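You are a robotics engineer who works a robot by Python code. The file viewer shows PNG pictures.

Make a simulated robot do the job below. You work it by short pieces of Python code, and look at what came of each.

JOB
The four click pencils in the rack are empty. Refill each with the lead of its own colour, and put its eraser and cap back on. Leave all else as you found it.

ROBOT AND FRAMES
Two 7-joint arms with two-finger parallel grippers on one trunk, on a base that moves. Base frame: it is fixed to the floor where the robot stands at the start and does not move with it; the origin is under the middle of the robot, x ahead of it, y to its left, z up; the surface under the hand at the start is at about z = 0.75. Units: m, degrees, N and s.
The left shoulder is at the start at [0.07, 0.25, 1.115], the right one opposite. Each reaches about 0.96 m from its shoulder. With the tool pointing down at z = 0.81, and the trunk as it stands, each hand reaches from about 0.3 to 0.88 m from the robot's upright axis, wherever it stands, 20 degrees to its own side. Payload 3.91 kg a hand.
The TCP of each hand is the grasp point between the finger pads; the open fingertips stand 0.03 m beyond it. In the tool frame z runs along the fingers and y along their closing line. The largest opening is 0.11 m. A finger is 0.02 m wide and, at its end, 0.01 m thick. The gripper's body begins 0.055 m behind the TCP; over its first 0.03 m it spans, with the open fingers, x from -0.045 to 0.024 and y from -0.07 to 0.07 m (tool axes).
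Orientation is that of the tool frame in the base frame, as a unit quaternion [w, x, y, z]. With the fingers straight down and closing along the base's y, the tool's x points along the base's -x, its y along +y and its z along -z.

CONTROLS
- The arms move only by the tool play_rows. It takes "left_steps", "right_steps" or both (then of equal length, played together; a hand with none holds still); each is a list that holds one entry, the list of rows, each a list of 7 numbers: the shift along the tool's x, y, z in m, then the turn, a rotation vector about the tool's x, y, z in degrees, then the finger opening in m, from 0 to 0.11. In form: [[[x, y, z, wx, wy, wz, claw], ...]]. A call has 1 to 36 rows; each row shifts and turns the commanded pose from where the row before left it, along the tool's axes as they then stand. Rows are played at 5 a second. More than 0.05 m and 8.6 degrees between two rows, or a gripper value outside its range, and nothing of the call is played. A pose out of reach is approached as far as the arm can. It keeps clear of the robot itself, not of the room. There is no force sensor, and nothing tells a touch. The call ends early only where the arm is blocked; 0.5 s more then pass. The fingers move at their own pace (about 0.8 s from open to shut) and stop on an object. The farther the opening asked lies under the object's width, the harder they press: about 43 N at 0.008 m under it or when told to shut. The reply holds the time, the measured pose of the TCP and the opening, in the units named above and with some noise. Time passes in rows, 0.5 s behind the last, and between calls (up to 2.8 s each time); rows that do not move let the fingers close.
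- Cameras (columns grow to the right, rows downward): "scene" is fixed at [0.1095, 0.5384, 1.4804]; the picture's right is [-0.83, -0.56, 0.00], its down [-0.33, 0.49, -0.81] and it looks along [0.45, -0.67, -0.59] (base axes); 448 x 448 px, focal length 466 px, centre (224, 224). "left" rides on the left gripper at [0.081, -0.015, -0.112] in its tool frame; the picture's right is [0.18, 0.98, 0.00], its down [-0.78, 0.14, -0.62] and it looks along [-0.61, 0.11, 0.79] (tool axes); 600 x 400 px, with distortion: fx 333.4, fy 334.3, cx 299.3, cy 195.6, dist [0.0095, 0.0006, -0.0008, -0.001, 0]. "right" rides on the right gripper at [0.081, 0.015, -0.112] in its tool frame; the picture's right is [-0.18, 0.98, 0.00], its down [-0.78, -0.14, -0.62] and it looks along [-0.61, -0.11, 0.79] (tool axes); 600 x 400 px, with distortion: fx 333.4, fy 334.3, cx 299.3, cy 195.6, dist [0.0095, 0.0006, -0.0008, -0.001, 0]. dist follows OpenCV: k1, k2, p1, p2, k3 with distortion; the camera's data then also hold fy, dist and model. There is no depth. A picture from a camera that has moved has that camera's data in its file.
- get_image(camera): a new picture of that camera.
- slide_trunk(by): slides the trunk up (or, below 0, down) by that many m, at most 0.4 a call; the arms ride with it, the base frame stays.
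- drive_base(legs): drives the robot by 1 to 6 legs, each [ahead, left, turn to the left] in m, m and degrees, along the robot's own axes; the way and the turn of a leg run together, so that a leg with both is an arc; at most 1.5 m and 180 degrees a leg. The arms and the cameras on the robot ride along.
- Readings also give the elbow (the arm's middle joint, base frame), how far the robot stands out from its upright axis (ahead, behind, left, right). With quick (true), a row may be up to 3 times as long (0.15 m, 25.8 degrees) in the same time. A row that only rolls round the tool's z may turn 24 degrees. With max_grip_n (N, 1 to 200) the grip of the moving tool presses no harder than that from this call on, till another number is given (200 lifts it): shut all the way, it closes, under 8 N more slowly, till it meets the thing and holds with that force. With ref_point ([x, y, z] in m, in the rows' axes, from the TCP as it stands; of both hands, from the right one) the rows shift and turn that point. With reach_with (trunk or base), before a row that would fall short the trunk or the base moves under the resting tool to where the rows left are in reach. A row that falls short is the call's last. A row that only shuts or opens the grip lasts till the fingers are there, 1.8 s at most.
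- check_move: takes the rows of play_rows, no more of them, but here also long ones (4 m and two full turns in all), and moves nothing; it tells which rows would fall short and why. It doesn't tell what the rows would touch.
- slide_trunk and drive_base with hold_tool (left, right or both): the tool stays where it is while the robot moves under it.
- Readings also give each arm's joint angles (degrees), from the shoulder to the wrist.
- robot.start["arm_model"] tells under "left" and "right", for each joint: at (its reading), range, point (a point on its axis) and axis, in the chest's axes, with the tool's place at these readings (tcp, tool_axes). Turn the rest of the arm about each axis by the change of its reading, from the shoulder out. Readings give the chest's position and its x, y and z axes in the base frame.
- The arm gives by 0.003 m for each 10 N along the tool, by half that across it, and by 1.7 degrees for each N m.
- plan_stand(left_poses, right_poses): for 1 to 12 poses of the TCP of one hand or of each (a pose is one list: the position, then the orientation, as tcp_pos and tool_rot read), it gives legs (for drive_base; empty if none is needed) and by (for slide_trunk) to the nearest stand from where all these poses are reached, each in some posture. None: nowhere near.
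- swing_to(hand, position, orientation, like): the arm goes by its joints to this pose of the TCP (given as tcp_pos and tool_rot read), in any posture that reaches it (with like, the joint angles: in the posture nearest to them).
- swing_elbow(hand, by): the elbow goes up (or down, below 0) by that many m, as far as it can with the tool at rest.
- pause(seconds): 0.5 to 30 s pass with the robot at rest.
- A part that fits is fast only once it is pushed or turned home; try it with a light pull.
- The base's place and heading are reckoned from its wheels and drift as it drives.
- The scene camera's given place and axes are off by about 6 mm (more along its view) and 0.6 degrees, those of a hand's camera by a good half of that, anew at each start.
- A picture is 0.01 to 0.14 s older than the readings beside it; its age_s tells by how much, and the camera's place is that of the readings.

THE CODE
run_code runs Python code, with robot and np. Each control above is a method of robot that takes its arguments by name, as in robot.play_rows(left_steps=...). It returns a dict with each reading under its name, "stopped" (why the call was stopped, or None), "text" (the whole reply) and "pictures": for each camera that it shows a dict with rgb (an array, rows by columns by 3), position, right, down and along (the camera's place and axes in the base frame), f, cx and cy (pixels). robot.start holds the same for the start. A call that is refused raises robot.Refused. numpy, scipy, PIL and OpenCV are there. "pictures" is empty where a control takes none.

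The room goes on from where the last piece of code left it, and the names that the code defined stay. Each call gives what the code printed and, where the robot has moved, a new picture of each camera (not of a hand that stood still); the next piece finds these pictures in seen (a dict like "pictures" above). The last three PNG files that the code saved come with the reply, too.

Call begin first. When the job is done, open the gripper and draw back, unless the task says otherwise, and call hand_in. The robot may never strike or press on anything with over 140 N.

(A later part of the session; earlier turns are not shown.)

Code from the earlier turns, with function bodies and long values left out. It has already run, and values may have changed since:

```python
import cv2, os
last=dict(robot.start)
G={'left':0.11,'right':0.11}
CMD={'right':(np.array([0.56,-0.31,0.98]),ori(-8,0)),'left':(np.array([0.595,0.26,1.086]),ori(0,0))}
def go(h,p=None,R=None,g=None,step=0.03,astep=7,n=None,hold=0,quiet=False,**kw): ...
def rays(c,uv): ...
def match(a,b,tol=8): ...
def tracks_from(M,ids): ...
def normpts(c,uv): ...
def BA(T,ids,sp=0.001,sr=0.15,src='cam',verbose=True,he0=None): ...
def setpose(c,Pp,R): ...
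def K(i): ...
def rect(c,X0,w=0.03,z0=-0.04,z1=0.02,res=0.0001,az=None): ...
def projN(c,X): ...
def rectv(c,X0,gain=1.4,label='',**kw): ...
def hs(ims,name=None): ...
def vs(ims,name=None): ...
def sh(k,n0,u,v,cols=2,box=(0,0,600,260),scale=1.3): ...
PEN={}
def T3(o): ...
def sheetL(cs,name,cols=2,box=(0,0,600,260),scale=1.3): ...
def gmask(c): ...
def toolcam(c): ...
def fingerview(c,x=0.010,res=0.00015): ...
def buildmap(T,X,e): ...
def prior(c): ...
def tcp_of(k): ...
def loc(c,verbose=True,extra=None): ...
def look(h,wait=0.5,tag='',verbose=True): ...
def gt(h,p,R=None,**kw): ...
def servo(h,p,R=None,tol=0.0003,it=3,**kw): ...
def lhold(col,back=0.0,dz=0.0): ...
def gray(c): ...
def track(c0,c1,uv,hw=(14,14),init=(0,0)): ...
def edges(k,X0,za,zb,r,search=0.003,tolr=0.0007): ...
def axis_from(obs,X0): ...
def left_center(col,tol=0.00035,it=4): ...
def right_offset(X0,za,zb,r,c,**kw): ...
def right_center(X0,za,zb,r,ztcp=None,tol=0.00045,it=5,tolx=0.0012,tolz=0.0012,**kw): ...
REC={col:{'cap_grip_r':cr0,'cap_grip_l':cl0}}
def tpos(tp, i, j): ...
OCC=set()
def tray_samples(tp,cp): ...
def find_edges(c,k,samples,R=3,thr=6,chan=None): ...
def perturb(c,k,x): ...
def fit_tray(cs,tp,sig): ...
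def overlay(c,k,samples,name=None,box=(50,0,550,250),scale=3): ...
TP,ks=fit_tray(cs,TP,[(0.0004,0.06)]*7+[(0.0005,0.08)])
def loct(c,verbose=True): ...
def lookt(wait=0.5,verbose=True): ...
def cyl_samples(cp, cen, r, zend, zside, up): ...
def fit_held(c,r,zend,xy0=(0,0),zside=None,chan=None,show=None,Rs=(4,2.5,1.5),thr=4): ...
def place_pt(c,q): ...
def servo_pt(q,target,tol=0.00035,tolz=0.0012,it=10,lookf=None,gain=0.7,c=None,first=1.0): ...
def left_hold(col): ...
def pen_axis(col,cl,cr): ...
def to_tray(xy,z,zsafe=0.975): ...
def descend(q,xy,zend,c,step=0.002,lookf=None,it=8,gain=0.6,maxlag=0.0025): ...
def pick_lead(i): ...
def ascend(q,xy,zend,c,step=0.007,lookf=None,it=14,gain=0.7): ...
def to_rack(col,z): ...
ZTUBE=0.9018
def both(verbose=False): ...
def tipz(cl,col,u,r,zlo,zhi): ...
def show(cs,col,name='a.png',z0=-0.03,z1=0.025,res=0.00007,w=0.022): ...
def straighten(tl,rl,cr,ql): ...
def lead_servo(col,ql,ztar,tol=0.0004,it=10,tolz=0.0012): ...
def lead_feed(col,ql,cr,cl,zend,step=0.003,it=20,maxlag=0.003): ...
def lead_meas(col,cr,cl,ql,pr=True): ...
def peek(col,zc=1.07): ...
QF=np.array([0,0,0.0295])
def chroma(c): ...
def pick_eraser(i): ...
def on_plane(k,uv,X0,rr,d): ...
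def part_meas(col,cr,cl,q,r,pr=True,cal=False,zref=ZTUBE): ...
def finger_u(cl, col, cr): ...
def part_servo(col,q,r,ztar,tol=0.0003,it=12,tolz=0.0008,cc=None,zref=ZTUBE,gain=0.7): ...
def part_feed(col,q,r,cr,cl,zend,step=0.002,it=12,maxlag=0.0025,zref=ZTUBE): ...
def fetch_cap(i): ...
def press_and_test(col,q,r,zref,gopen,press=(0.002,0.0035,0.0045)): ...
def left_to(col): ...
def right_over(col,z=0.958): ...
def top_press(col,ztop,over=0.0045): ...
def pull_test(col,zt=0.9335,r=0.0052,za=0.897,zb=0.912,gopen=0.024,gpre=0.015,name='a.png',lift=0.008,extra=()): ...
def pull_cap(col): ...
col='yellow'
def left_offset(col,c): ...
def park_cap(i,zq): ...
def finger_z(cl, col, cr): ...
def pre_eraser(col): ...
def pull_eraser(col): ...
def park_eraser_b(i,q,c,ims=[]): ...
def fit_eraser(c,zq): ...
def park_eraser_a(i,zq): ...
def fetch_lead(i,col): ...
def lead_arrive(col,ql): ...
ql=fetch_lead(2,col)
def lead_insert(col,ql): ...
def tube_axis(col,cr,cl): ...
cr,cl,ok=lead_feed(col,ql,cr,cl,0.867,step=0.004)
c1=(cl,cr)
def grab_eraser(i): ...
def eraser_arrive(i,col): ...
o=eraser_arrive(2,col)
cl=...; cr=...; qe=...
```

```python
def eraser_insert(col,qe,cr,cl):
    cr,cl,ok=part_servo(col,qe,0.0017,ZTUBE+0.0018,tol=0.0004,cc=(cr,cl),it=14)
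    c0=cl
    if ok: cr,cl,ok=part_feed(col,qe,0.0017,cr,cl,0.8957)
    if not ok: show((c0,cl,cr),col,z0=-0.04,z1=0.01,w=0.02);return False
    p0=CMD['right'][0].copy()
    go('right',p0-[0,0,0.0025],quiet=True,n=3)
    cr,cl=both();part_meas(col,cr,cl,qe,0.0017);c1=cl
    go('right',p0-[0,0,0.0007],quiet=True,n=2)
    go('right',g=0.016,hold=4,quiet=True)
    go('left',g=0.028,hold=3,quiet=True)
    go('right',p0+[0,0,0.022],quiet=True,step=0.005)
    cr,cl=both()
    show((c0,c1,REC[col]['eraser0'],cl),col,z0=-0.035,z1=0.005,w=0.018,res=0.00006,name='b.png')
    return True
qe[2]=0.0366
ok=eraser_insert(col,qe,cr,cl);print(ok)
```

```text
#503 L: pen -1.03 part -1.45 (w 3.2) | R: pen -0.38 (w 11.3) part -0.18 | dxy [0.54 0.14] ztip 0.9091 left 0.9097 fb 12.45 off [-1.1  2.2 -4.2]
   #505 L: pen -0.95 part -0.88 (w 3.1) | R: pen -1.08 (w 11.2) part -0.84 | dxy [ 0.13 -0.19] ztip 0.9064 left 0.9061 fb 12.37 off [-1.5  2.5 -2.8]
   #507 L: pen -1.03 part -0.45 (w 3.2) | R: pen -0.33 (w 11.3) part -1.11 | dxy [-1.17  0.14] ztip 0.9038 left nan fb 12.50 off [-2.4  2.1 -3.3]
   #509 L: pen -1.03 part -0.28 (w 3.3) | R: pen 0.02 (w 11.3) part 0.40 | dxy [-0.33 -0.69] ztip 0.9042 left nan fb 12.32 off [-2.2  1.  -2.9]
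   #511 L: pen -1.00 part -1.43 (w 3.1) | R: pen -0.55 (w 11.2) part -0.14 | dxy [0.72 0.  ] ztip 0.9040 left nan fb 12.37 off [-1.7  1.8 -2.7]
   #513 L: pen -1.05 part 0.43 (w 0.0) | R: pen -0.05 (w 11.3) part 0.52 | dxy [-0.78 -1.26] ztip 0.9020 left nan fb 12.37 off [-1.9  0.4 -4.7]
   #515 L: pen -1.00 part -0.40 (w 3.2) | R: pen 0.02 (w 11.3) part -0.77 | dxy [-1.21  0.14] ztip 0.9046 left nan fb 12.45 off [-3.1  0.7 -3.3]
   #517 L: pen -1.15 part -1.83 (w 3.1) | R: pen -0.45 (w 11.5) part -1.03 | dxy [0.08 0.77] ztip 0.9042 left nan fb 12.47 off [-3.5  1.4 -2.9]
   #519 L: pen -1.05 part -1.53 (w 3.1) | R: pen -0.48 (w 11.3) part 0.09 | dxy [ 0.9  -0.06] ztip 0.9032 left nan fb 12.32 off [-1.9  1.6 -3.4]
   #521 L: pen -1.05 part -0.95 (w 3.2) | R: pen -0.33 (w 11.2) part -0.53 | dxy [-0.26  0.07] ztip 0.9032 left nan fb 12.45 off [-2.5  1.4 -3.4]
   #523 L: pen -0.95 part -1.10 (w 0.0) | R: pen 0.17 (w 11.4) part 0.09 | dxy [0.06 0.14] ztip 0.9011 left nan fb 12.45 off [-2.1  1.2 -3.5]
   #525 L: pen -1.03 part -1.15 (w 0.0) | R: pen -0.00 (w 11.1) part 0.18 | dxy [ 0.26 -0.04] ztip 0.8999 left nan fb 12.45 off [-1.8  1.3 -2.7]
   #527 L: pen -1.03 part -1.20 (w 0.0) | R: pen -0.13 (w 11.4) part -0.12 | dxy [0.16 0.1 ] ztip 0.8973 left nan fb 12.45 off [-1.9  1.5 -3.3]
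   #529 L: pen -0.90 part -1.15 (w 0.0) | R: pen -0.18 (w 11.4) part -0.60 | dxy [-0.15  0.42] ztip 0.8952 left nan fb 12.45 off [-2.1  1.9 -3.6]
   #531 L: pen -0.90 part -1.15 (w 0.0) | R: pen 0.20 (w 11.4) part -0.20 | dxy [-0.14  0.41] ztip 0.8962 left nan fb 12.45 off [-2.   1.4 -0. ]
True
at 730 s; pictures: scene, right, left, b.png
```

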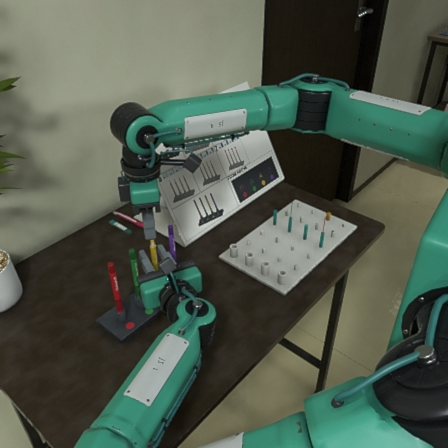

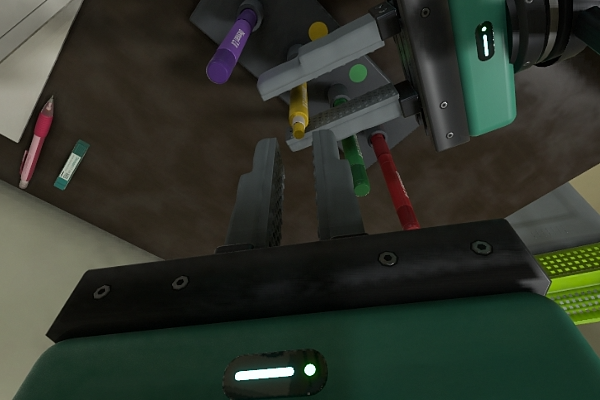

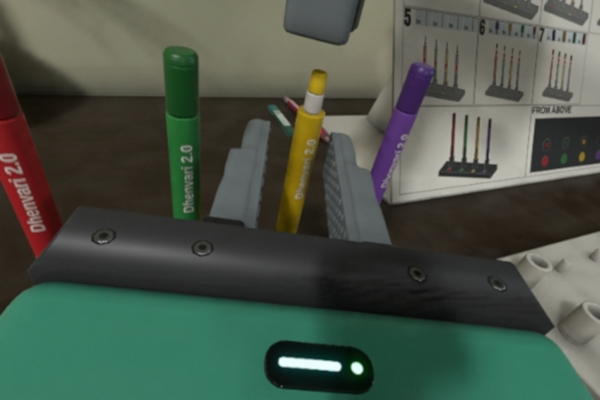

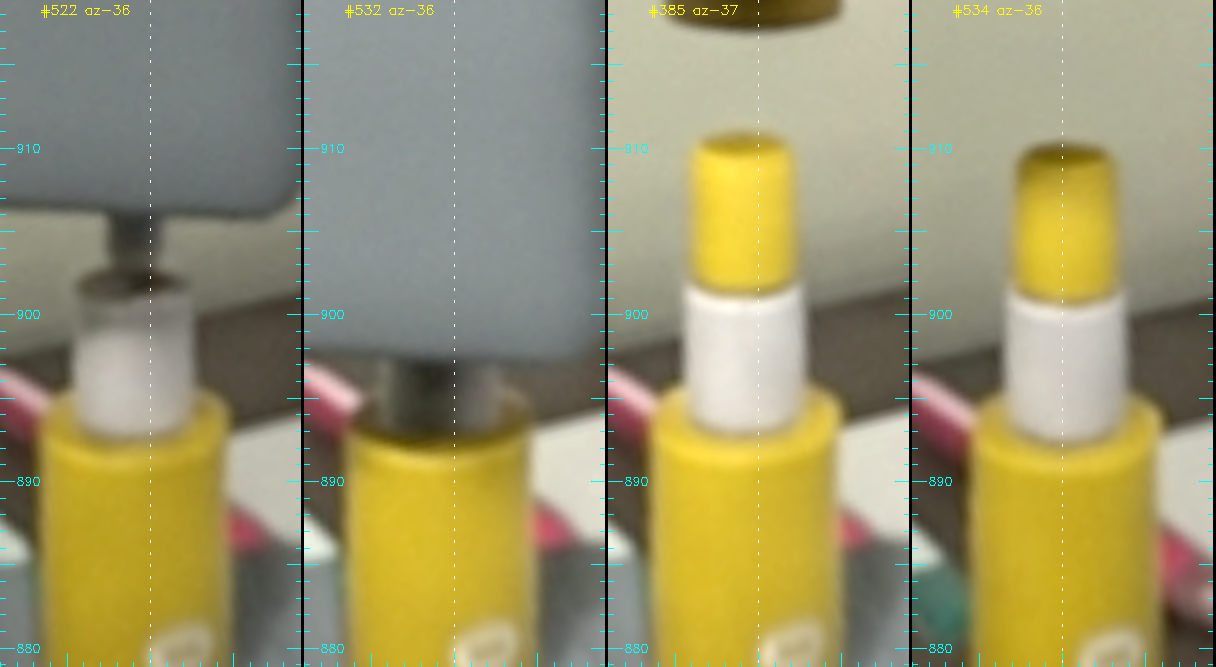

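```python
def eraser_check(col):
    cp=top_press(col,0.9097,over=0.004)
    return pull_test(col,zt=0.9340,r=0.0056,za=0.878,zb=0.888,gopen=0.018,gpre=0.010,lift=0.006,extra=(cp,))
o=eraser_check(col)
```

```text
press: tip z 0.9104 lag 3.5 mm [0.7 0.8]
axis [0.6282 0.0225]
#542 right inl 4 / 21 dprior mm [ 0.22 -0.    0.1 ] true tcp [0.6275 0.0219 0.9369] true-cmd [-2.37  1.19 -3.39] [-0.04  0.06  0.37]
  part seen: u -0.00 w 11.60 s 0.408; in right tool mm [-0.99 -0.07 53.92]
#543 right inl 2 / 15 dprior mm [-0.24 -0.12 -0.02] true tcp [0.6279 0.0228 0.9348] true-cmd [-2.44  1.66 -3.19] [-0.02  0.1   0.3 ]
  part seen: u 0.25 w 11.30 s 0.337; in right tool mm [ 0.02 -0.68 51.79]
#544 right inl 4 / 17 dprior mm [ 0.39 -0.54  0.16] true tcp [0.6281 0.023  0.9334] true-cmd [-2.63  2.24 -3.98] [-0.06  0.08  0.35]
  part seen: u 0.10 w 11.40 s 0.327; in right tool mm [ 0.25 -0.55 50.37]
#545 right inl 8 / 28 dprior mm [0.57 0.16 0.03] true tcp [0.6292 0.0219 0.9348] true-cmd [-1.65  1.56 -3.07] [0.01 0.08 0.35]
  part seen: u 0.42 w 11.35 s 0.318; in right tool mm [ 0.37  0.64 51.78]
#546 right inl 5 / 21 dprior mm [-0.07 -0.31 -0.14] true tcp [0.628  0.0225 0.9348] true-cmd [-2.33  2.01 -2.44] [-0.03  0.04  0.37]
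  part seen: u 0.30 w 11.60 s 0.364; in right tool mm [-0.05 -0.44 51.79]
at 758 s; pictures: scene, right, a.png
```

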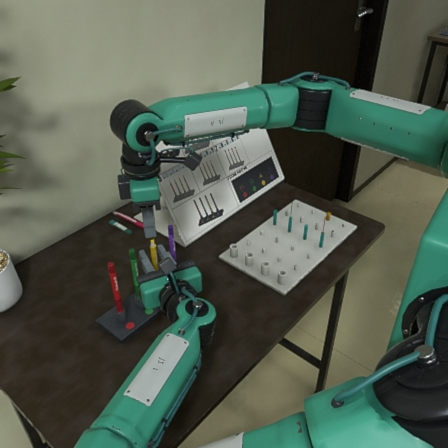

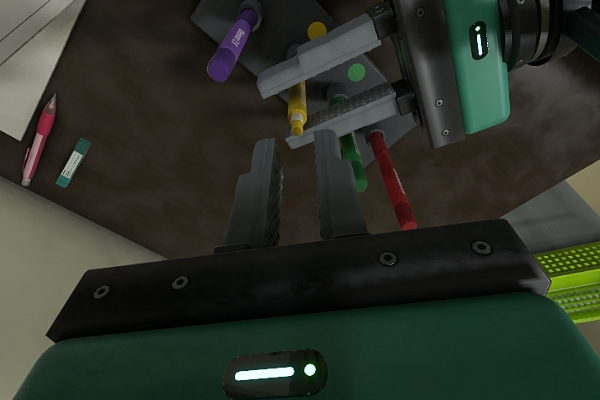

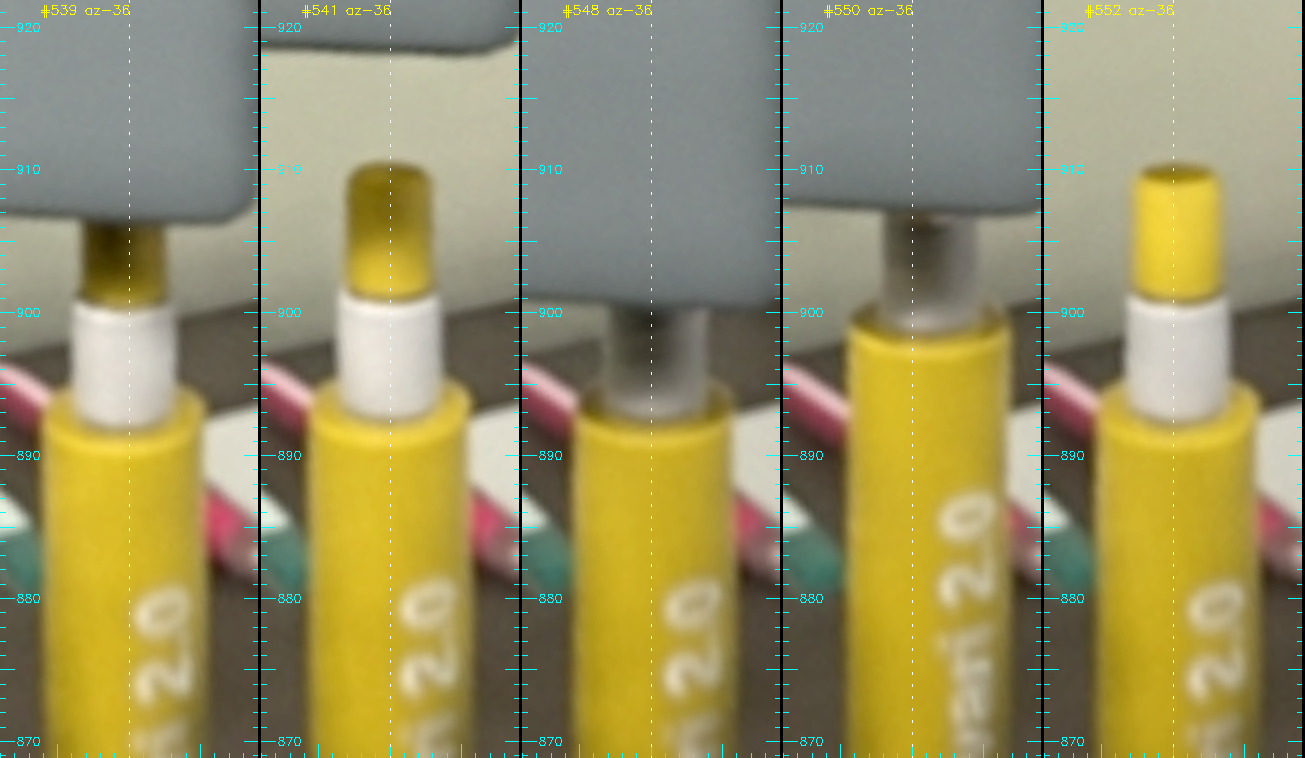

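```python
def cap_arrive(i,col):
    c,qc,im=fetch_cap(i)
    if qc is None: return None
    to_rack(col,0.9097+qc[2]+0.009)
    left_hold(col)
    cr,cl=both(True)
    part_meas(col,cr,cl,qc,0.0052,cal=True,zref=0.9005)
    hs([im]+[rectv(c['k'],PEN[col],z0=-0.04,z1=0.02,res=0.00008,w=0.026) for c in (cl,cr)],'a.png')
    return qc,cr,cl
o=cap_arrive(2,col)
if o: qc,cr,cl=o;print(qc)
```

```text
#553 err mm [ 0.86  0.86 10.51] off [ 2.4  1.6 -3. ]
   #554 err mm [-0.11 -1.36  2.73] off [ 2.   0.  -1.3]
   #555 err mm [-0.45 -0.11  0.04] off [ 1.6  0.3 -2.1]
   #555 err mm [-0.45 -0.11 15.24] off [ 1.6  0.3 -2.1]
   #556 err mm [-0.07  0.63  0.78] off [ 1.7  1.  -2.8]
   #557 err mm [0.12 0.69 0.54] off [ 1.8  1.5 -2.5]
   #558 err mm [ 0.16 -0.63 -0.74] off [ 1.9  0.7 -3.4]
   #559 err mm [ 0.36 -0.57  0.13] off [ 2.2  0.3 -3.1]
   #560 err mm [-0.73 -0.3  -0.26] off [ 1.4  0.1 -3.5]
   #561 err mm [-0.47 -0.28 -0.49] off [ 1.1 -0.1 -3.7]
   #562 err mm [ 0.53 -0.95  0.29] off [ 1.8 -0.9 -3.3]
   #563 err mm [ 0.53 -0.11 -0.22] off [ 2.2 -0.8 -3.8]
   #564 err mm [ 0.55 -0.12 -0.2 ] off [ 2.6 -0.9 -3.8]
   #565 err mm [ 0.54 -0.14 -0.19] off [ 3.  -1.  -3.7]
   #566 err mm [-0.61  0.15  0.67] off [ 2.2 -0.7 -2.9]
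   #567 err mm [-0.62  0.19  0.61] off [ 1.7 -0.6 -2.5]
at 781 s; pictures: scene, right, left
```

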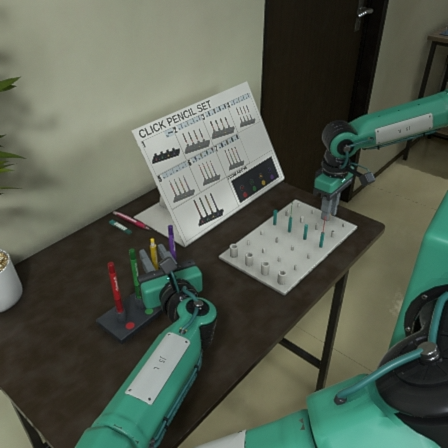

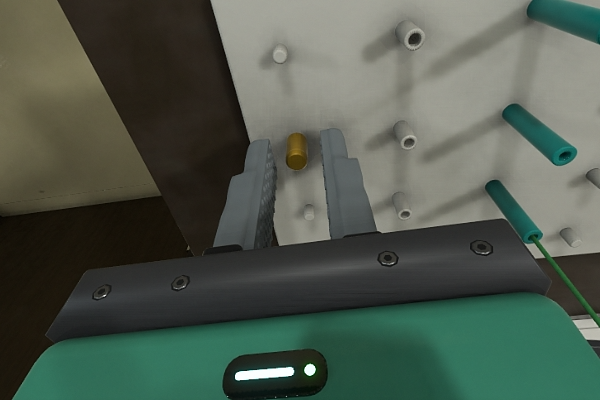

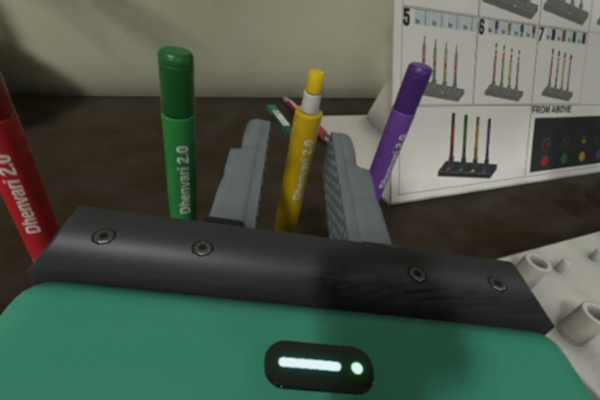

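```python
def servo_pt(q,target,tol=0.00035,tolz=0.0012,it=10,lookf=None,gain=0.7,c=None,xw=1.0):
    lookf=lookf or lookt;target=np.array(target,float)
    if q is QF or abs(q[2]-0.0295)<1e-6: xw=0.4
    for i in range(it+1):
        if c is None or i>0: c=lookf(verbose=False)
        e=target-place_pt(c,q)
        print('   #%d err mm'%c['id'],np.round(-e*1000,2),'off',np.round((c['true'][0]-c['cmd'][0])*1000,1))
        et=c['true'][1].T@e
        if np.hypot(et[0]*xw,et[1])<tol and abs(e[2])<tolz: return c,True
        if i==it: break
        g=np.where(np.abs(e)>0.003,0.9,gain)
        if abs(e[2])<tolz*0.6: g[2]=0
        go('right',CMD['right'][0]+g*e,quiet=True,step=0.005)
    return c,False
def grip_cap():
    go('right',g=0.015,hold=2,quiet=True)
    go('right',g=0.0,hold=5,max_grip_n=25,quiet=True)
    c=lookt();print('width',last['right_gripper_width'])
    qc=np.array([0,0,c['true'][0][2]-0.758])
    if not 0.0085<last['right_gripper_width']<0.0108: return c,None,None
    c=ascend(qc,place_pt(c,qc)[:2],0.769,c,step=0.004)
    go('right',CMD['right'][0]+[0,0,0.01],quiet=True)
    c=lookt()
    qc,im=fit_held(c,0.0052,qc[2],Rs=(5,2.5,1.5))
    return c,qc,im
def fetch_cap(i):
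    pg=tpos(TP,i,1);G['right']=0.024
    to_tray(pg,0.778+0.0295+0.015)
    c,ok=servo_pt(QF,np.r_[pg,0.783],tol=0.0012,tolz=0.002,it=3)
    c,ok=servo_pt(QF,np.r_[pg,0.7678],tol=0.0005,tolz=0.0009,it=14,c=c)
    if not ok: return c,None,None
    return grip_cap()
def cap_arrive2(col,qc,im):
    to_rack(col,0.9097+qc[2]+0.009)
    left_hold(col)
    cr,cl=both(True)
    part_meas(col,cr,cl,qc,0.0052,cal=True,zref=0.9005)
    hs([im]+[rectv(c['k'],PEN[col],z0=-0.04,z1=0.02,res=0.00008,w=0.026) for c in (cl,cr)],'a.png')
    return qc,cr,cl
c,qc,im=grip_cap()
if qc is not None: qc,cr,cl=cap_arrive2(col,qc,im);print(qc)
```

```text
#568 tray n 103 med 0.31 dprior [ 0.93 -1.09 -0.13] true tcp [ 0.4399 -0.4334  0.7973] true-cmd [ 2.47 -0.65 -3.05] [0.02 0.19 0.76]
width 0.0099
   #569 xy err [-0.01 -0.11] z 0.7613 off [ 2.5 -0.8 -3.7]
   #570 xy err [0.25 0.14] z 0.7656 off [ 2.7 -0.6 -3.5]
   #571 xy err [-0.39 -0.69] z 0.7695 off [ 2.3 -1.3 -3.6]
#572 tray n 116 med 0.27 dprior [ 1.74 -1.46 -0.25] true tcp [ 0.4393 -0.4343  0.819 ] true-cmd [ 2.09 -1.52 -3.39] [0.02 0.19 0.89]
  held at tool mm [0.08 0.2 ] n 13 med 0.22
#573 left inl 79 / 111 dprior mm [ 0.25 -0.45  0.11] true tcp [0.6166 0.0295 0.8681] true-cmd [-1.21  1.15  1.82] [ 0.07 -0.04  0.31]
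  barrel seen: u 0.40 w 11.20; in left tool mm [19.89  0.98 13.57]
#574 left inl 70 / 104 dprior mm [ 0.44 -0.36  0.05] true tcp [0.6168 0.0296 0.8681] true-cmd [-0.55  2.05  1.76] [ 0.07 -0.05  0.26]
  barrel seen: u 0.22 w 11.25; in left tool mm [19.95  0.96 13.47]
#575 left inl 80 / 112 dprior mm [-0.51 -0.04 -0.71] true tcp [0.6165 0.0279 0.8683] true-cmd [-0.34  1.22  1.98] [ 0.07 -0.01  0.25]
  barrel seen: u 0.27 w 11.15; in left tool mm [19.73 -0.54 12.87]
  left width 0.0098
#576 right inl 6 / 24 dprior mm [0.41 0.03 0.16] true tcp [0.6283 0.0225 0.9582] true-cmd [-1.86  1.77 -3.38] [-0.03 -0.42  0.52]
#577 left inl 91 / 131 dprior mm [-0.19  0.11 -0.23] true tcp [0.6171 0.0276 0.868 ] true-cmd [0.26 0.89 1.7 ] [-0.09  0.17  0.23]
   cal dR 0.25 dL 0.08
   #576 L: pen 0.25 part -0.25 (w 10.3) | R: pen 0.07 (w 11.4) part -0.14 | dxy [0.25 0.44] ztip 0.9188 left 0.9181 fb 12.65 off [-1.9  1.8 -3.4]
[0.0001 0.0002 0.0393]
at 803 s; pictures: scene, right, left, a.png
```

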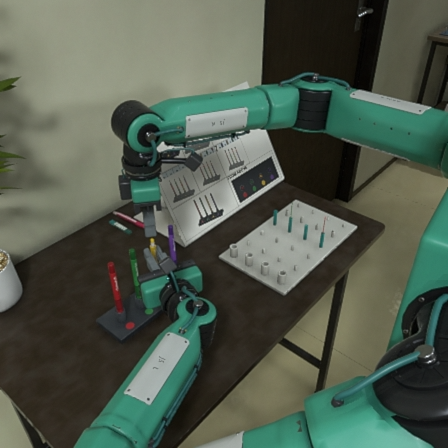

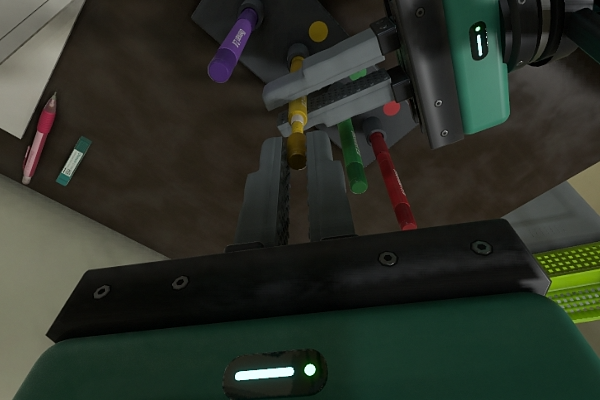

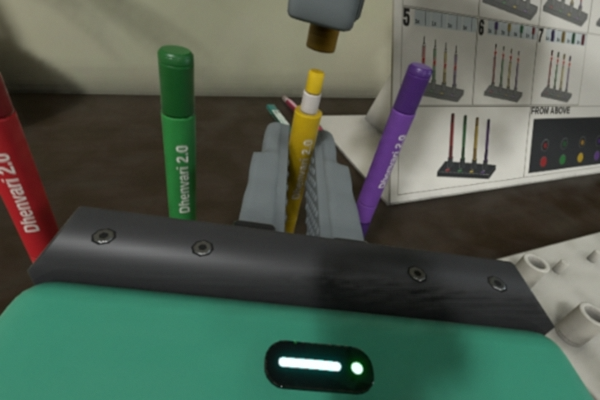

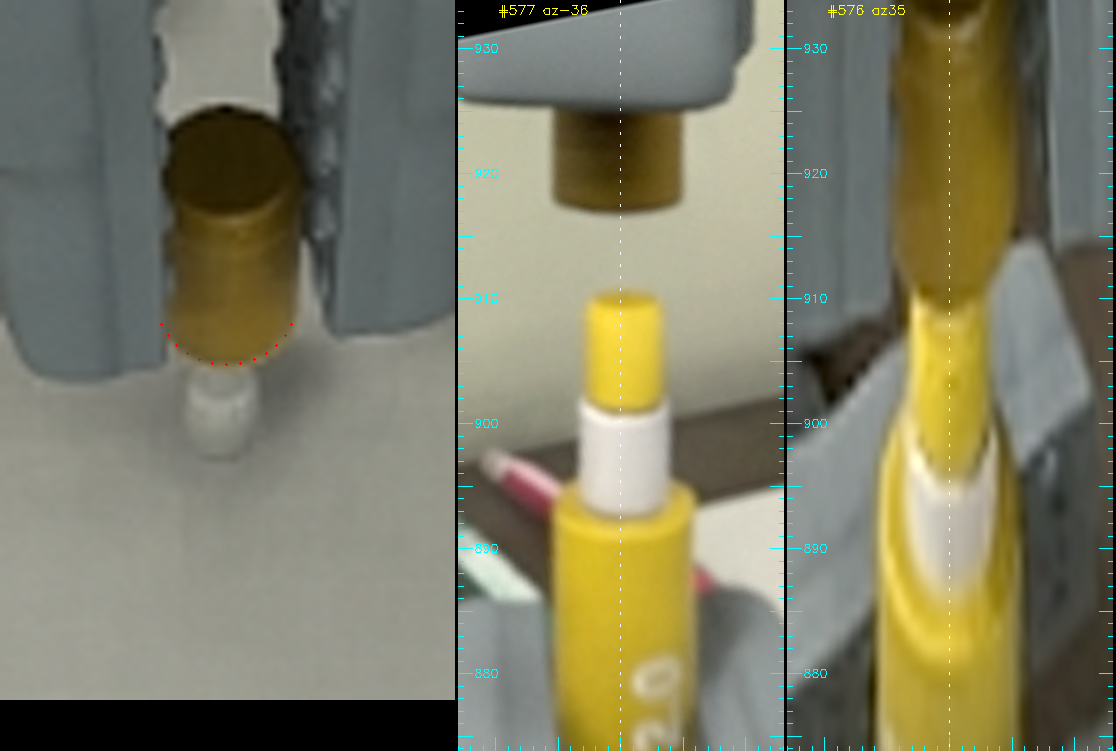

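```python
def cap_insert(col,qc,cr,cl):
    cr,cl,ok=part_servo(col,qc,0.0052,0.9120,tol=0.0005,tolz=0.001,cc=(cr,cl),zref=0.9005,it=14)
    if ok: cr,cl,ok=part_feed(col,qc,0.0052,cr,cl,0.9040,step=0.003,zref=0.9005)
    c0=cl
    if ok: cr,cl,ok=part_feed(col,qc,0.0052,cr,cl,0.8945,step=0.002,zref=0.9005)
    if not ok: show((c0,cl,cr),col,z0=-0.04,z1=0.01,w=0.02);return False
    p0=CMD['right'][0].copy()
    go('right',p0-[0,0,0.0025],quiet=True,n=3)
    cr,cl=both();part_meas(col,cr,cl,qc,0.0052,zref=0.9005);c1=cl
    go('right',p0-[0,0,0.001],quiet=True,n=2)
    go('right',g=0.024,hold=4,quiet=True)
    go('left',g=0.028,hold=3,quiet=True)
    go('right',p0+[0,0,0.024],quiet=True,step=0.005)
    cr,cl=both()
    show((c0,c1,REC[col]['start'],cl),col,z0=-0.035,z1=0.005,w=0.018,res=0.00006,name='b.png')
    return True
qc[2]+=0.0004
ok=cap_insert(col,qc,cr,cl);print(ok)
if ok:
    cp=top_press(col,0.9139)
    o=pull_test(col,extra=(cp,))
```

```text
#576 L: pen 0.25 part -0.28 (w 10.2) | R: pen 0.07 (w 11.4) part -0.14 | dxy [0.27 0.45] ztip 0.9184 left 0.9181 fb 12.62 off [-1.9  1.8 -3.4]
   #578 L: pen 0.12 part 0.60 (w 10.3) | R: pen -0.08 (w 11.2) part -0.24 | dxy [-0.55 -0.18] ztip 0.9138 left 0.9135 fb 13.85 off [-2.2  1.8 -3.2]
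   #580 L: pen 0.25 part 0.15 (w 10.4) | R: pen -0.05 (w 11.4) part -1.22 | dxy [-0.92  0.79] ztip 0.9126 left 0.9114 fb 13.95 off [-3.1  2.6 -3.1]
   #582 L: pen 0.17 part 0.20 (w 10.3) | R: pen 0.37 (w 11.3) part 0.36 | dxy [-0.03 -0.01] ztip 0.9121 left 0.9117 fb 13.75 off [-1.8  2.5 -3.5]
   #584 L: pen 0.22 part -0.48 (w 10.2) | R: pen -0.05 (w 11.4) part -0.45 | dxy [0.26 0.67] ztip 0.9093 left 0.9090 fb 13.92 off [-2.6  3.  -3.4]
   #586 L: pen 0.07 part 0.37 (w 10.2) | R: pen 0.22 (w 11.3) part -0.18 | dxy [-0.6   0.07] ztip 0.9058 left 0.9058 fb 13.87 off [-2.9  2.8 -3.9]
   #588 L: pen 0.22 part 0.95 (w 10.2) | R: pen 0.05 (w 11.3) part 0.24 | dxy [-0.46 -0.56] ztip 0.9043 left nan fb 13.75 off [-3.5  2.  -3.3]
   #590 L: pen 0.17 part -0.23 (w 10.1) | R: pen 0.37 (w 11.3) part 0.61 | dxy [0.55 0.1 ] ztip 0.9027 left nan fb 13.72 off [-2.2  2.4 -2.9]
   #592 L: pen 0.17 part 0.37 (w 10.1) | R: pen 0.72 (w 11.3) part 0.98 | dxy [ 0.04 -0.28] ztip 0.9016 left nan fb 13.72 off [-2.5  1.5 -2. ]
   #594 L: pen 0.02 part -0.08 (w 0.0) | R: pen -0.10 (w 11.2) part 0.11 | dxy [ 0.27 -0.07] ztip 0.8986 left nan fb 13.72 off [-2.6  2.4 -3. ]
   #596 L: pen 0.15 part -0.13 (w 0.0) | R: pen 0.30 (w 11.4) part 0.35 | dxy [0.28 0.14] ztip 0.8953 left nan fb 13.72 off [-2.4  2.1 -4.3]
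   #598 L: pen 0.15 part 0.47 (w 0.0) | R: pen 0.27 (w 11.3) part 0.50 | dxy [-0.09 -0.34] ztip 0.8960 left nan fb 13.72 off [-2.6  1.7 -2.5]
   #600 L: pen 0.17 part 0.27 (w 0.0) | R: pen 0.30 (w 11.2) part 0.50 | dxy [ 0.09 -0.19] ztip 0.8943 left nan fb 13.72 off [-2.3  1.7 -2.5]
   #602 L: pen 0.20 part 0.57 (w 0.0) | R: pen -0.48 (w 11.4) part -0.42 | dxy [-0.28 -0.26] ztip 0.8937 left nan fb 13.72 off [-3.2  2.2 -0.6]
True
   press: tip z 0.9140 lag 2.9 mm [0.1 0.8]
   press: tip z 0.9138 lag 4.5 mm [1.6 0.5]
axis [0.6295 0.0218]
#614 right inl 4 / 20 dprior mm [-0.08  0.22 -0.14] true tcp [0.629  0.0219 0.9364] true-cmd [-2.17  1.77 -3.19] [ 0.03 -0.16  0.52]
  part seen: u 0.35 w 10.30 s 0.171; in right tool mm [-0.19 -0.72 31.86]
#615 right inl 6 / 22 dprior mm [0.58 0.06 0.18] true tcp [0.6289 0.0214 0.9336] true-cmd [-2.75  1.59 -3.7 ] [-0.   -0.23  0.58]
  part seen: u 0.62 w 10.35 s 0.188; in right tool mm [-0.53 -0.75 29.06]
#616 right inl 3 / 21 dprior mm [0.37 0.09 0.21] true tcp [0.6289 0.0214 0.9336] true-cmd [-3.29  1.62 -3.63] [ 0.12 -0.2   0.53]
  part seen: u 0.50 w 10.50 s 0.226; in right tool mm [-0.52 -0.56 29.08]
#617 right inl 3 / 23 dprior mm [0.5  0.09 0.24] true tcp [0.6293 0.0215 0.9336] true-cmd [-3.49  1.74 -3.53] [ 0.06 -0.23  0.58]
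  part seen: u 0.57 w 10.45 s 0.217; in right tool mm [-0.21 -0.44 29.12]
at 853 s; pictures: scene, right, left, b.png, a.png
```

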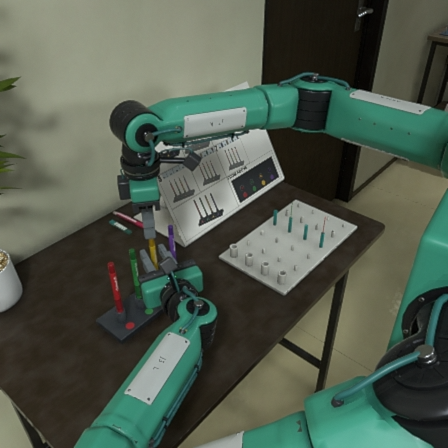

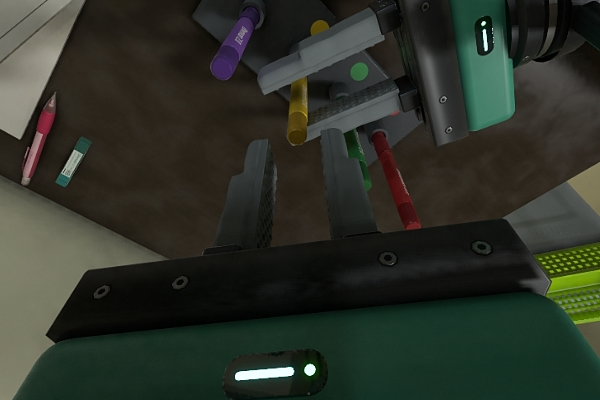

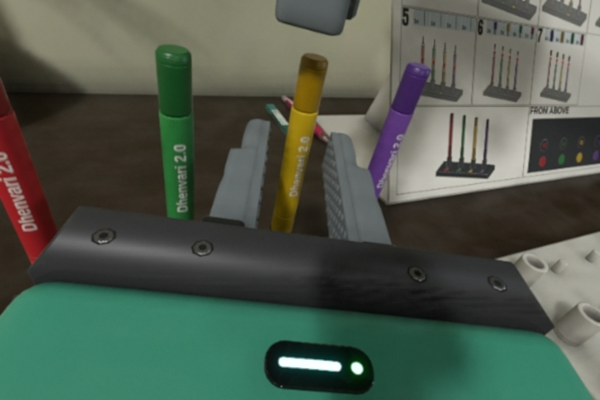

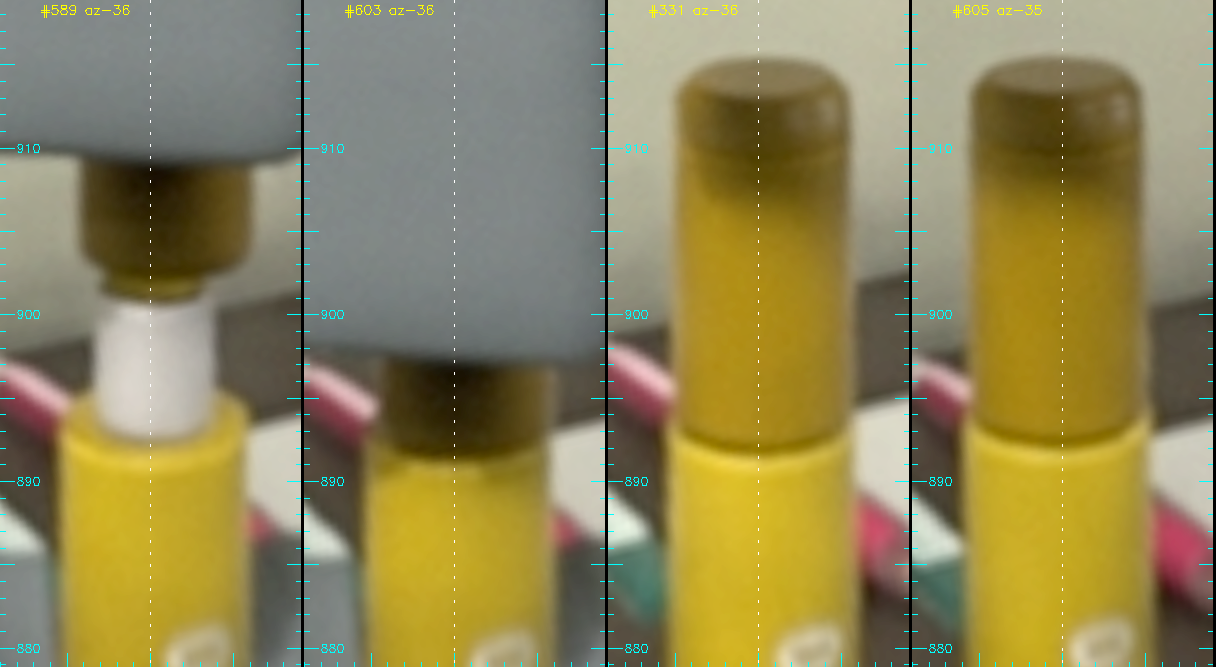

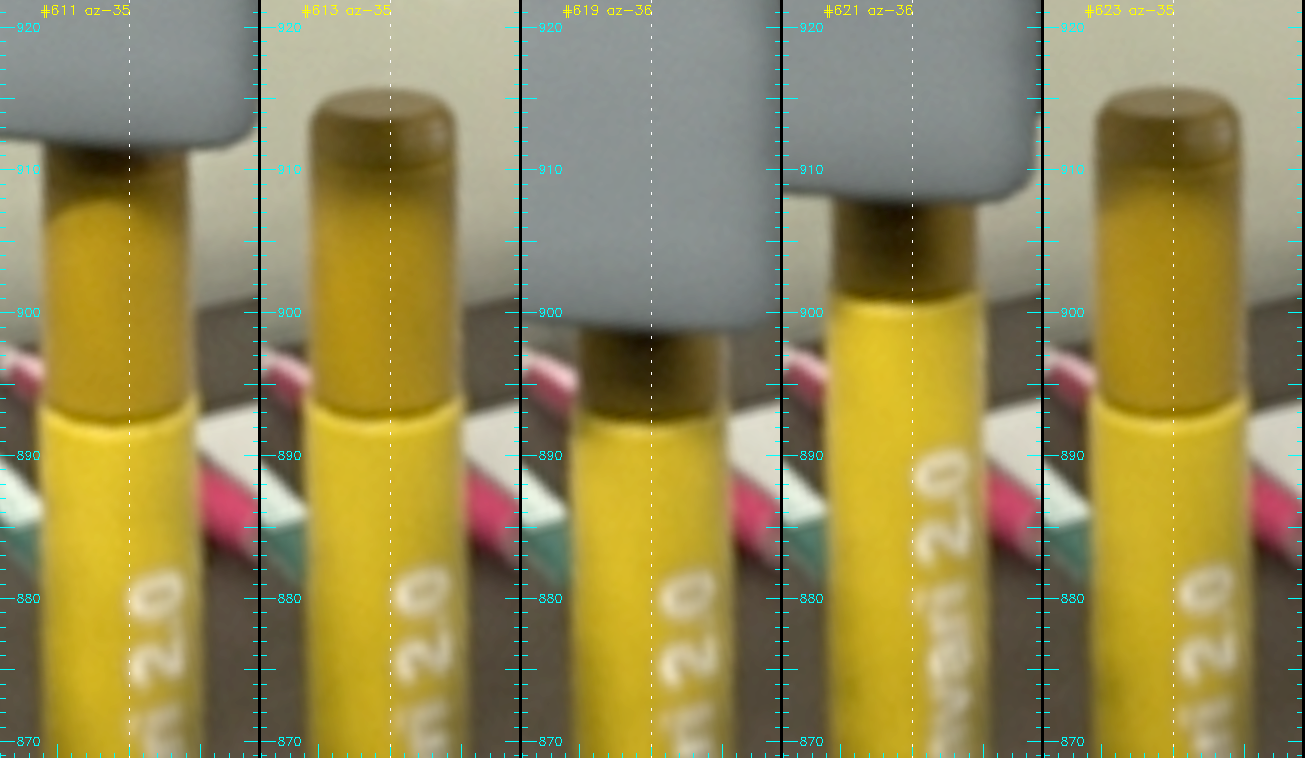

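```python
col='green';REC[col]={}
go('right',CMD['right'][0]+[0,0,0.02],quiet=True)
left_to(col);print(last['left_joint angles'])
zq=pull_cap(col);print(last['right_joint angles'])
```

```text
#624 left inl 77 / 106 dprior mm [-0.27 -0.79 -0.23] true tcp [0.5817 0.1016 0.8676] true-cmd [-1.96 -0.52  0.38] [-0.15  0.23  0.25]
#625 left inl 70 / 106 dprior mm [ 0.37 -0.49 -0.19] true tcp [0.6215 0.0785 0.8682] true-cmd [-1.69 -1.66  0.58] [-0.13  0.29  0.22]
  barrel seen: u -0.10 w 10.90; in left tool mm [19.85 -0.81 14.15]
[56.0, 43.3, -88.6, 112.3, -43.0, -43.0, -74.4]
#626 right inl 3 / 14 dprior mm [-0.12 -0.36 -0.16] true tcp [0.6339 0.0735 0.9562] true-cmd [-2.35  2.92 -4.81] [-0.12  0.01  0.53]
#627 left inl 68 / 105 dprior mm [-0.1  -0.16 -0.07] true tcp [0.6209 0.0789 0.8683] true-cmd [-2.32 -1.19  0.66] [-0.14  0.31  0.25]
#628 left inl 65 / 101 dprior mm [-0.11 -0.18 -0.04] true tcp [0.6209 0.0789 0.8683] true-cmd [-2.32 -1.21  0.69] [-0.14  0.31  0.26]
  barrel seen: u -0.13 w 10.95; in left tool mm [19.74 -0.75 14.91]
#629 left inl 71 / 112 dprior mm [-0.18 -0.1  -0.22] true tcp [0.6217 0.0786 0.8691] true-cmd [-1.72 -1.87  1.51] [-0.15  0.28  0.2 ]
  barrel seen: u 0.05 w 11.00; in left tool mm [18.91 -0.43 14.05]
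  left width 0.0097
axis [0.6342 0.0725]
#632 right inl 4 / 13 dprior mm [-0.18  0.21 -0.17] true tcp [0.6325 0.0714 0.9372] true-cmd [-4.03  1.76 -3.64] [-0.16  0.09  0.52]
  part seen: u -0.35 w 10.40 s 0.317; in right tool mm [-2.17 -0.02 32.66]
#633 right inl 2 / 12 dprior mm [0.15 0.4  0.02] true tcp [0.6342 0.0726 0.9346] true-cmd [-3.35  1.91 -3.07] [-0.1   0.    0.57]
  part seen: u 0.87 w 10.45 s 0.355; in right tool mm [ 0.21 -0.81 30.06]
#634 right inl 5 / 15 dprior mm [0.01 0.26 0.08] true tcp [0.635  0.0715 0.9329] true-cmd [-2.91  1.35 -3.62] [-0.14  0.02  0.54]
  part seen: u 0.67 w 10.35 s 0.362; in right tool mm [-0.09  0.66 28.43]
#635 right inl 3 / 12 dprior mm [0.1 0.2 0. ] true tcp [0.635  0.0722 0.9327] true-cmd [-2.63  1.67 -4.06] [-0.11  0.05  0.55]
  part seen: u 0.37 w 10.35 s 0.355; in right tool mm [ 0.35  0.45 28.2 ]
width 0.0101
#640 right inl 2 / 16 dprior mm [0.19 0.18 0.15] true tcp [0.6345 0.0732 0.9563] true-cmd [-3.08  2.71 -4.43] [-0.04 -0.15  0.54]
#641 left inl 74 / 97 dprior mm [-0.9   0.24 -0.15] true tcp [0.6221 0.0785 0.8685] true-cmd [-1.34 -1.95  0.83] [-0.21  0.06  0.18]
cap z in tool: by grip 0.0402 by left 0.0395
[89.3, 4.5, -84.0, 72.3, -92.9, 95.3, -158.0]
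at 880 s; pictures: scene, right, left, a.png
```

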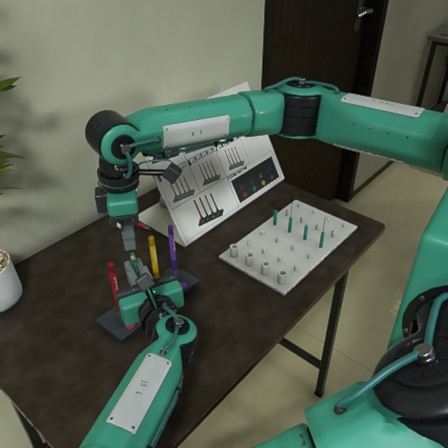

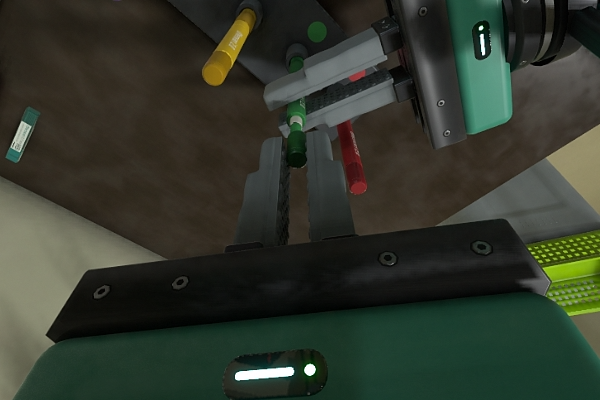

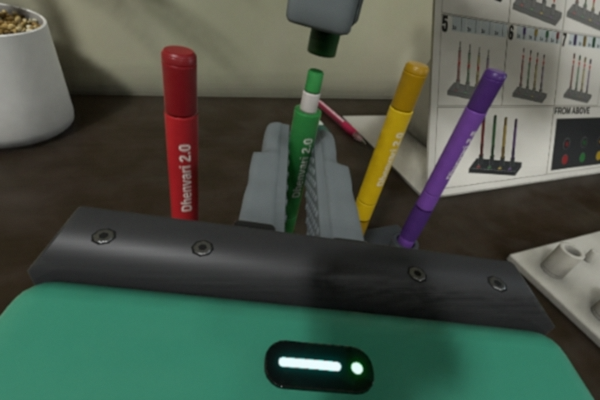

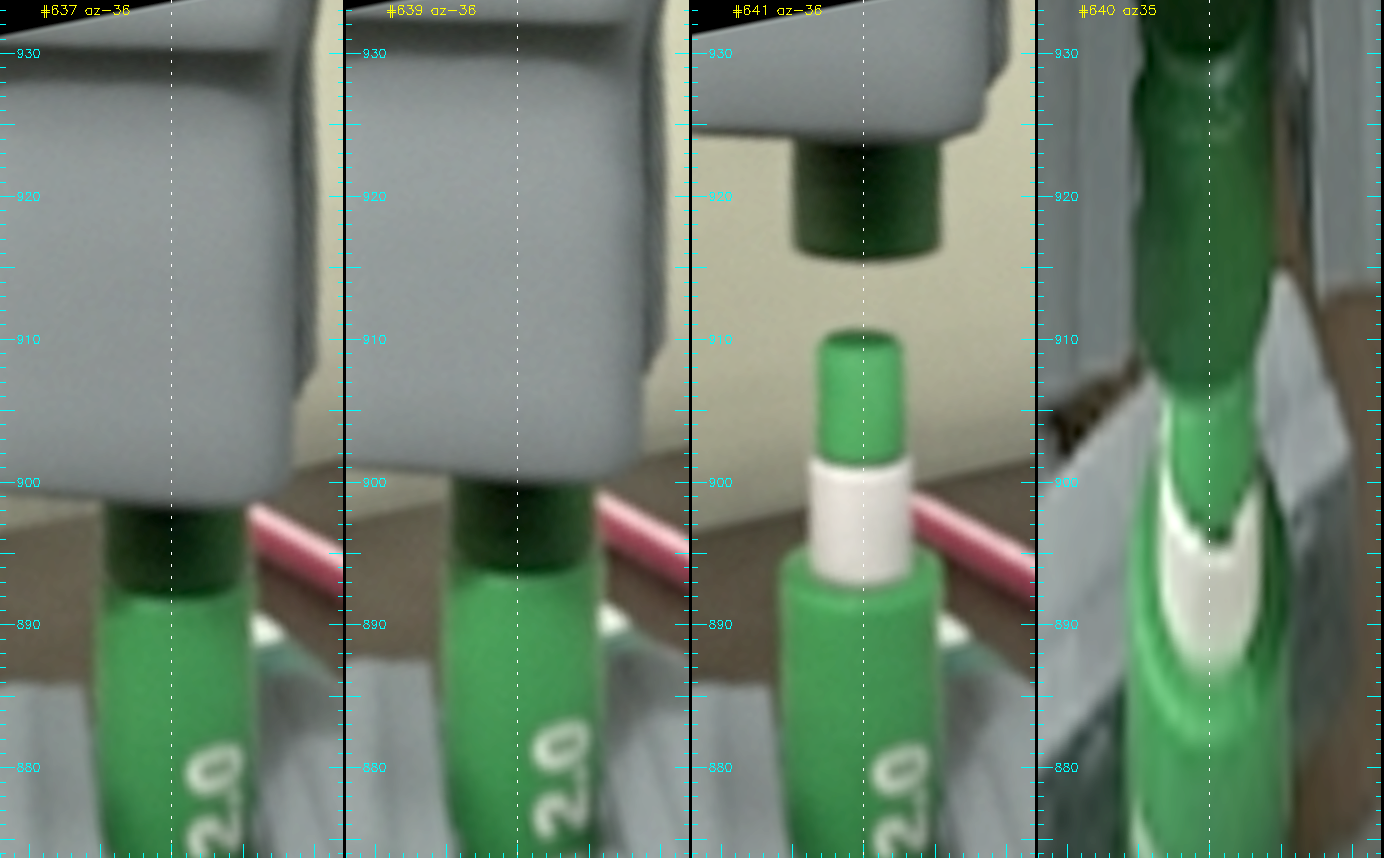

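```python
ok=park_cap(1,zq-0.0002);print(ok)
if ok:
    os.replace('a.png','b.png')
    cr,cl=pre_eraser(col)
```

```text
#642 tray n 121 med 0.23 dprior [ 1.33 -1.57  0.28] true tcp [ 0.4869 -0.4392  0.8257] true-cmd [ 3.11  0.65 -6.01] [-0.18  0.    0.81]
[71.8, 76.8, -84.9, 112.1, -98.9, 79.9, -137.6]
  held at tool mm [1.15 0.22] n 13 med 0.09
   #642 err mm [ 0.49  0.16 12.99] off [ 3.1  0.6 -6. ]
   #643 err mm [-0.43 -0.61  2.2 ] off [ 2.5  0.  -5.1]
   #644 err mm [-0.63  0.36  0.86] off [ 2.   0.5 -4.9]
  held at tool mm [1.12 0.37] n 13 med 0.15
   #644 err mm [-0.58  0.5   5.36] off [ 2.   0.5 -4.9]
   #645 err mm [0.42 1.25 1.16] off [ 2.6  1.6 -4.3]
   #646 err mm [ 0.97 -0.81  0.12] off [ 3.5  0.5 -4.5]
   #647 err mm [ 0.26 -0.15  0.66] off [ 3.4  0.6 -4. ]
   #648 xy err [-0.02 -0.33] z 0.7667 off [ 3.3  0.3 -4. ]
   #649 xy err [ 0.07 -0.67] z 0.7641 off [ 3.4 -0.4 -4. ]
   #650 xy err [ 0.46 -0.25] z 0.7623 off [ 3.9 -0.3 -3.3]
   #651 xy err [-0.67  0.15] z 0.7601 off [ 3.  0. -3.]
   #652 xy err [-0.2   0.45] z 0.7586 off [ 3.1  0.4 -3.4]
  held at tool mm [1.26 0.32] n 13 med 0.06
#653 tray n 109 med 0.21 dprior [ 1.07 -0.21 -0.3 ] true tcp [ 0.4867 -0.4379  0.8369] true-cmd [ 3.57  1.57 -4.81] [-0.13  0.02  0.83]
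True
#654 left inl 77 / 116 dprior mm [-0.69 -0.01 -0.32] true tcp [0.6218 0.0788 0.8684] true-cmd [-1.62 -1.74  0.8 ] [-0.26  0.1   0.24]
  barrel seen: u -0.03 w 10.95; in left tool mm [19.57 -0.32 14.11]
  left width 0.0096
axis [0.6346 0.0729]
#657 right inl 3 / 12 dprior mm [ 0.02 -0.07 -0.07] true tcp [0.6322 0.0717 0.9364] true-cmd [-3.52  2.84 -3.29] [ 0.02 -0.12  0.44]
  part seen: u -0.23 w 11.35 s 0.193; in right tool mm [-2.44 -0.58 53.45]
#658 right inl 1 / 15 dprior mm [-0.01 -0.04 -0.01] true tcp [0.6337 0.0731 0.9349] true-cmd [-3.54  3.31 -2.36] [ 0.05 -0.13  0.43]
  part seen: u 0.05 w 11.30 s 0.203; in right tool mm [-0.33 -0.8  51.86]
#659 right inl 2 / 11 dprior mm [-0.08 -0.17 -0.02] true tcp [0.6345 0.0726 0.9325] true-cmd [-3.24  3.02 -3.45] [ 0.01 -0.12  0.49]
  part seen: u 0.17 w 11.55 s 0.193; in right tool mm [-0.12  0.07 49.52]
#660 right inl 2 / 13 dprior mm [-0.11 -0.07  0.04] true tcp [0.6346 0.0727 0.9327] true-cmd [-3.25  2.99 -3.92] [ 0.01 -0.12  0.49]
  part seen: u 0.07 w 11.45 s 0.167; in right tool mm [-0.08  0.14 49.67]
#661 right inl 3 / 13 dprior mm [-0.16 -0.25 -0.13] true tcp [0.635  0.0728 0.9333] true-cmd [-2.73  3.04 -3.75] [ 0.05 -0.08  0.44]
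  part seen: u 0.35 w 11.40 s 0.221; in right tool mm [ 0.43  0.06 50.35]
#662 left inl 68 / 101 dprior mm [-0.55  0.16  0.02] true tcp [0.6219 0.0795 0.8683] true-cmd [-1.56 -0.98  0.7 ] [-0.33 -0.03  0.15]
finger z [np.float64(0.9039588661268545), np.float64(0.9034800629723879)]
at 922 s; pictures: scene, right, left, b.png, a.png
```

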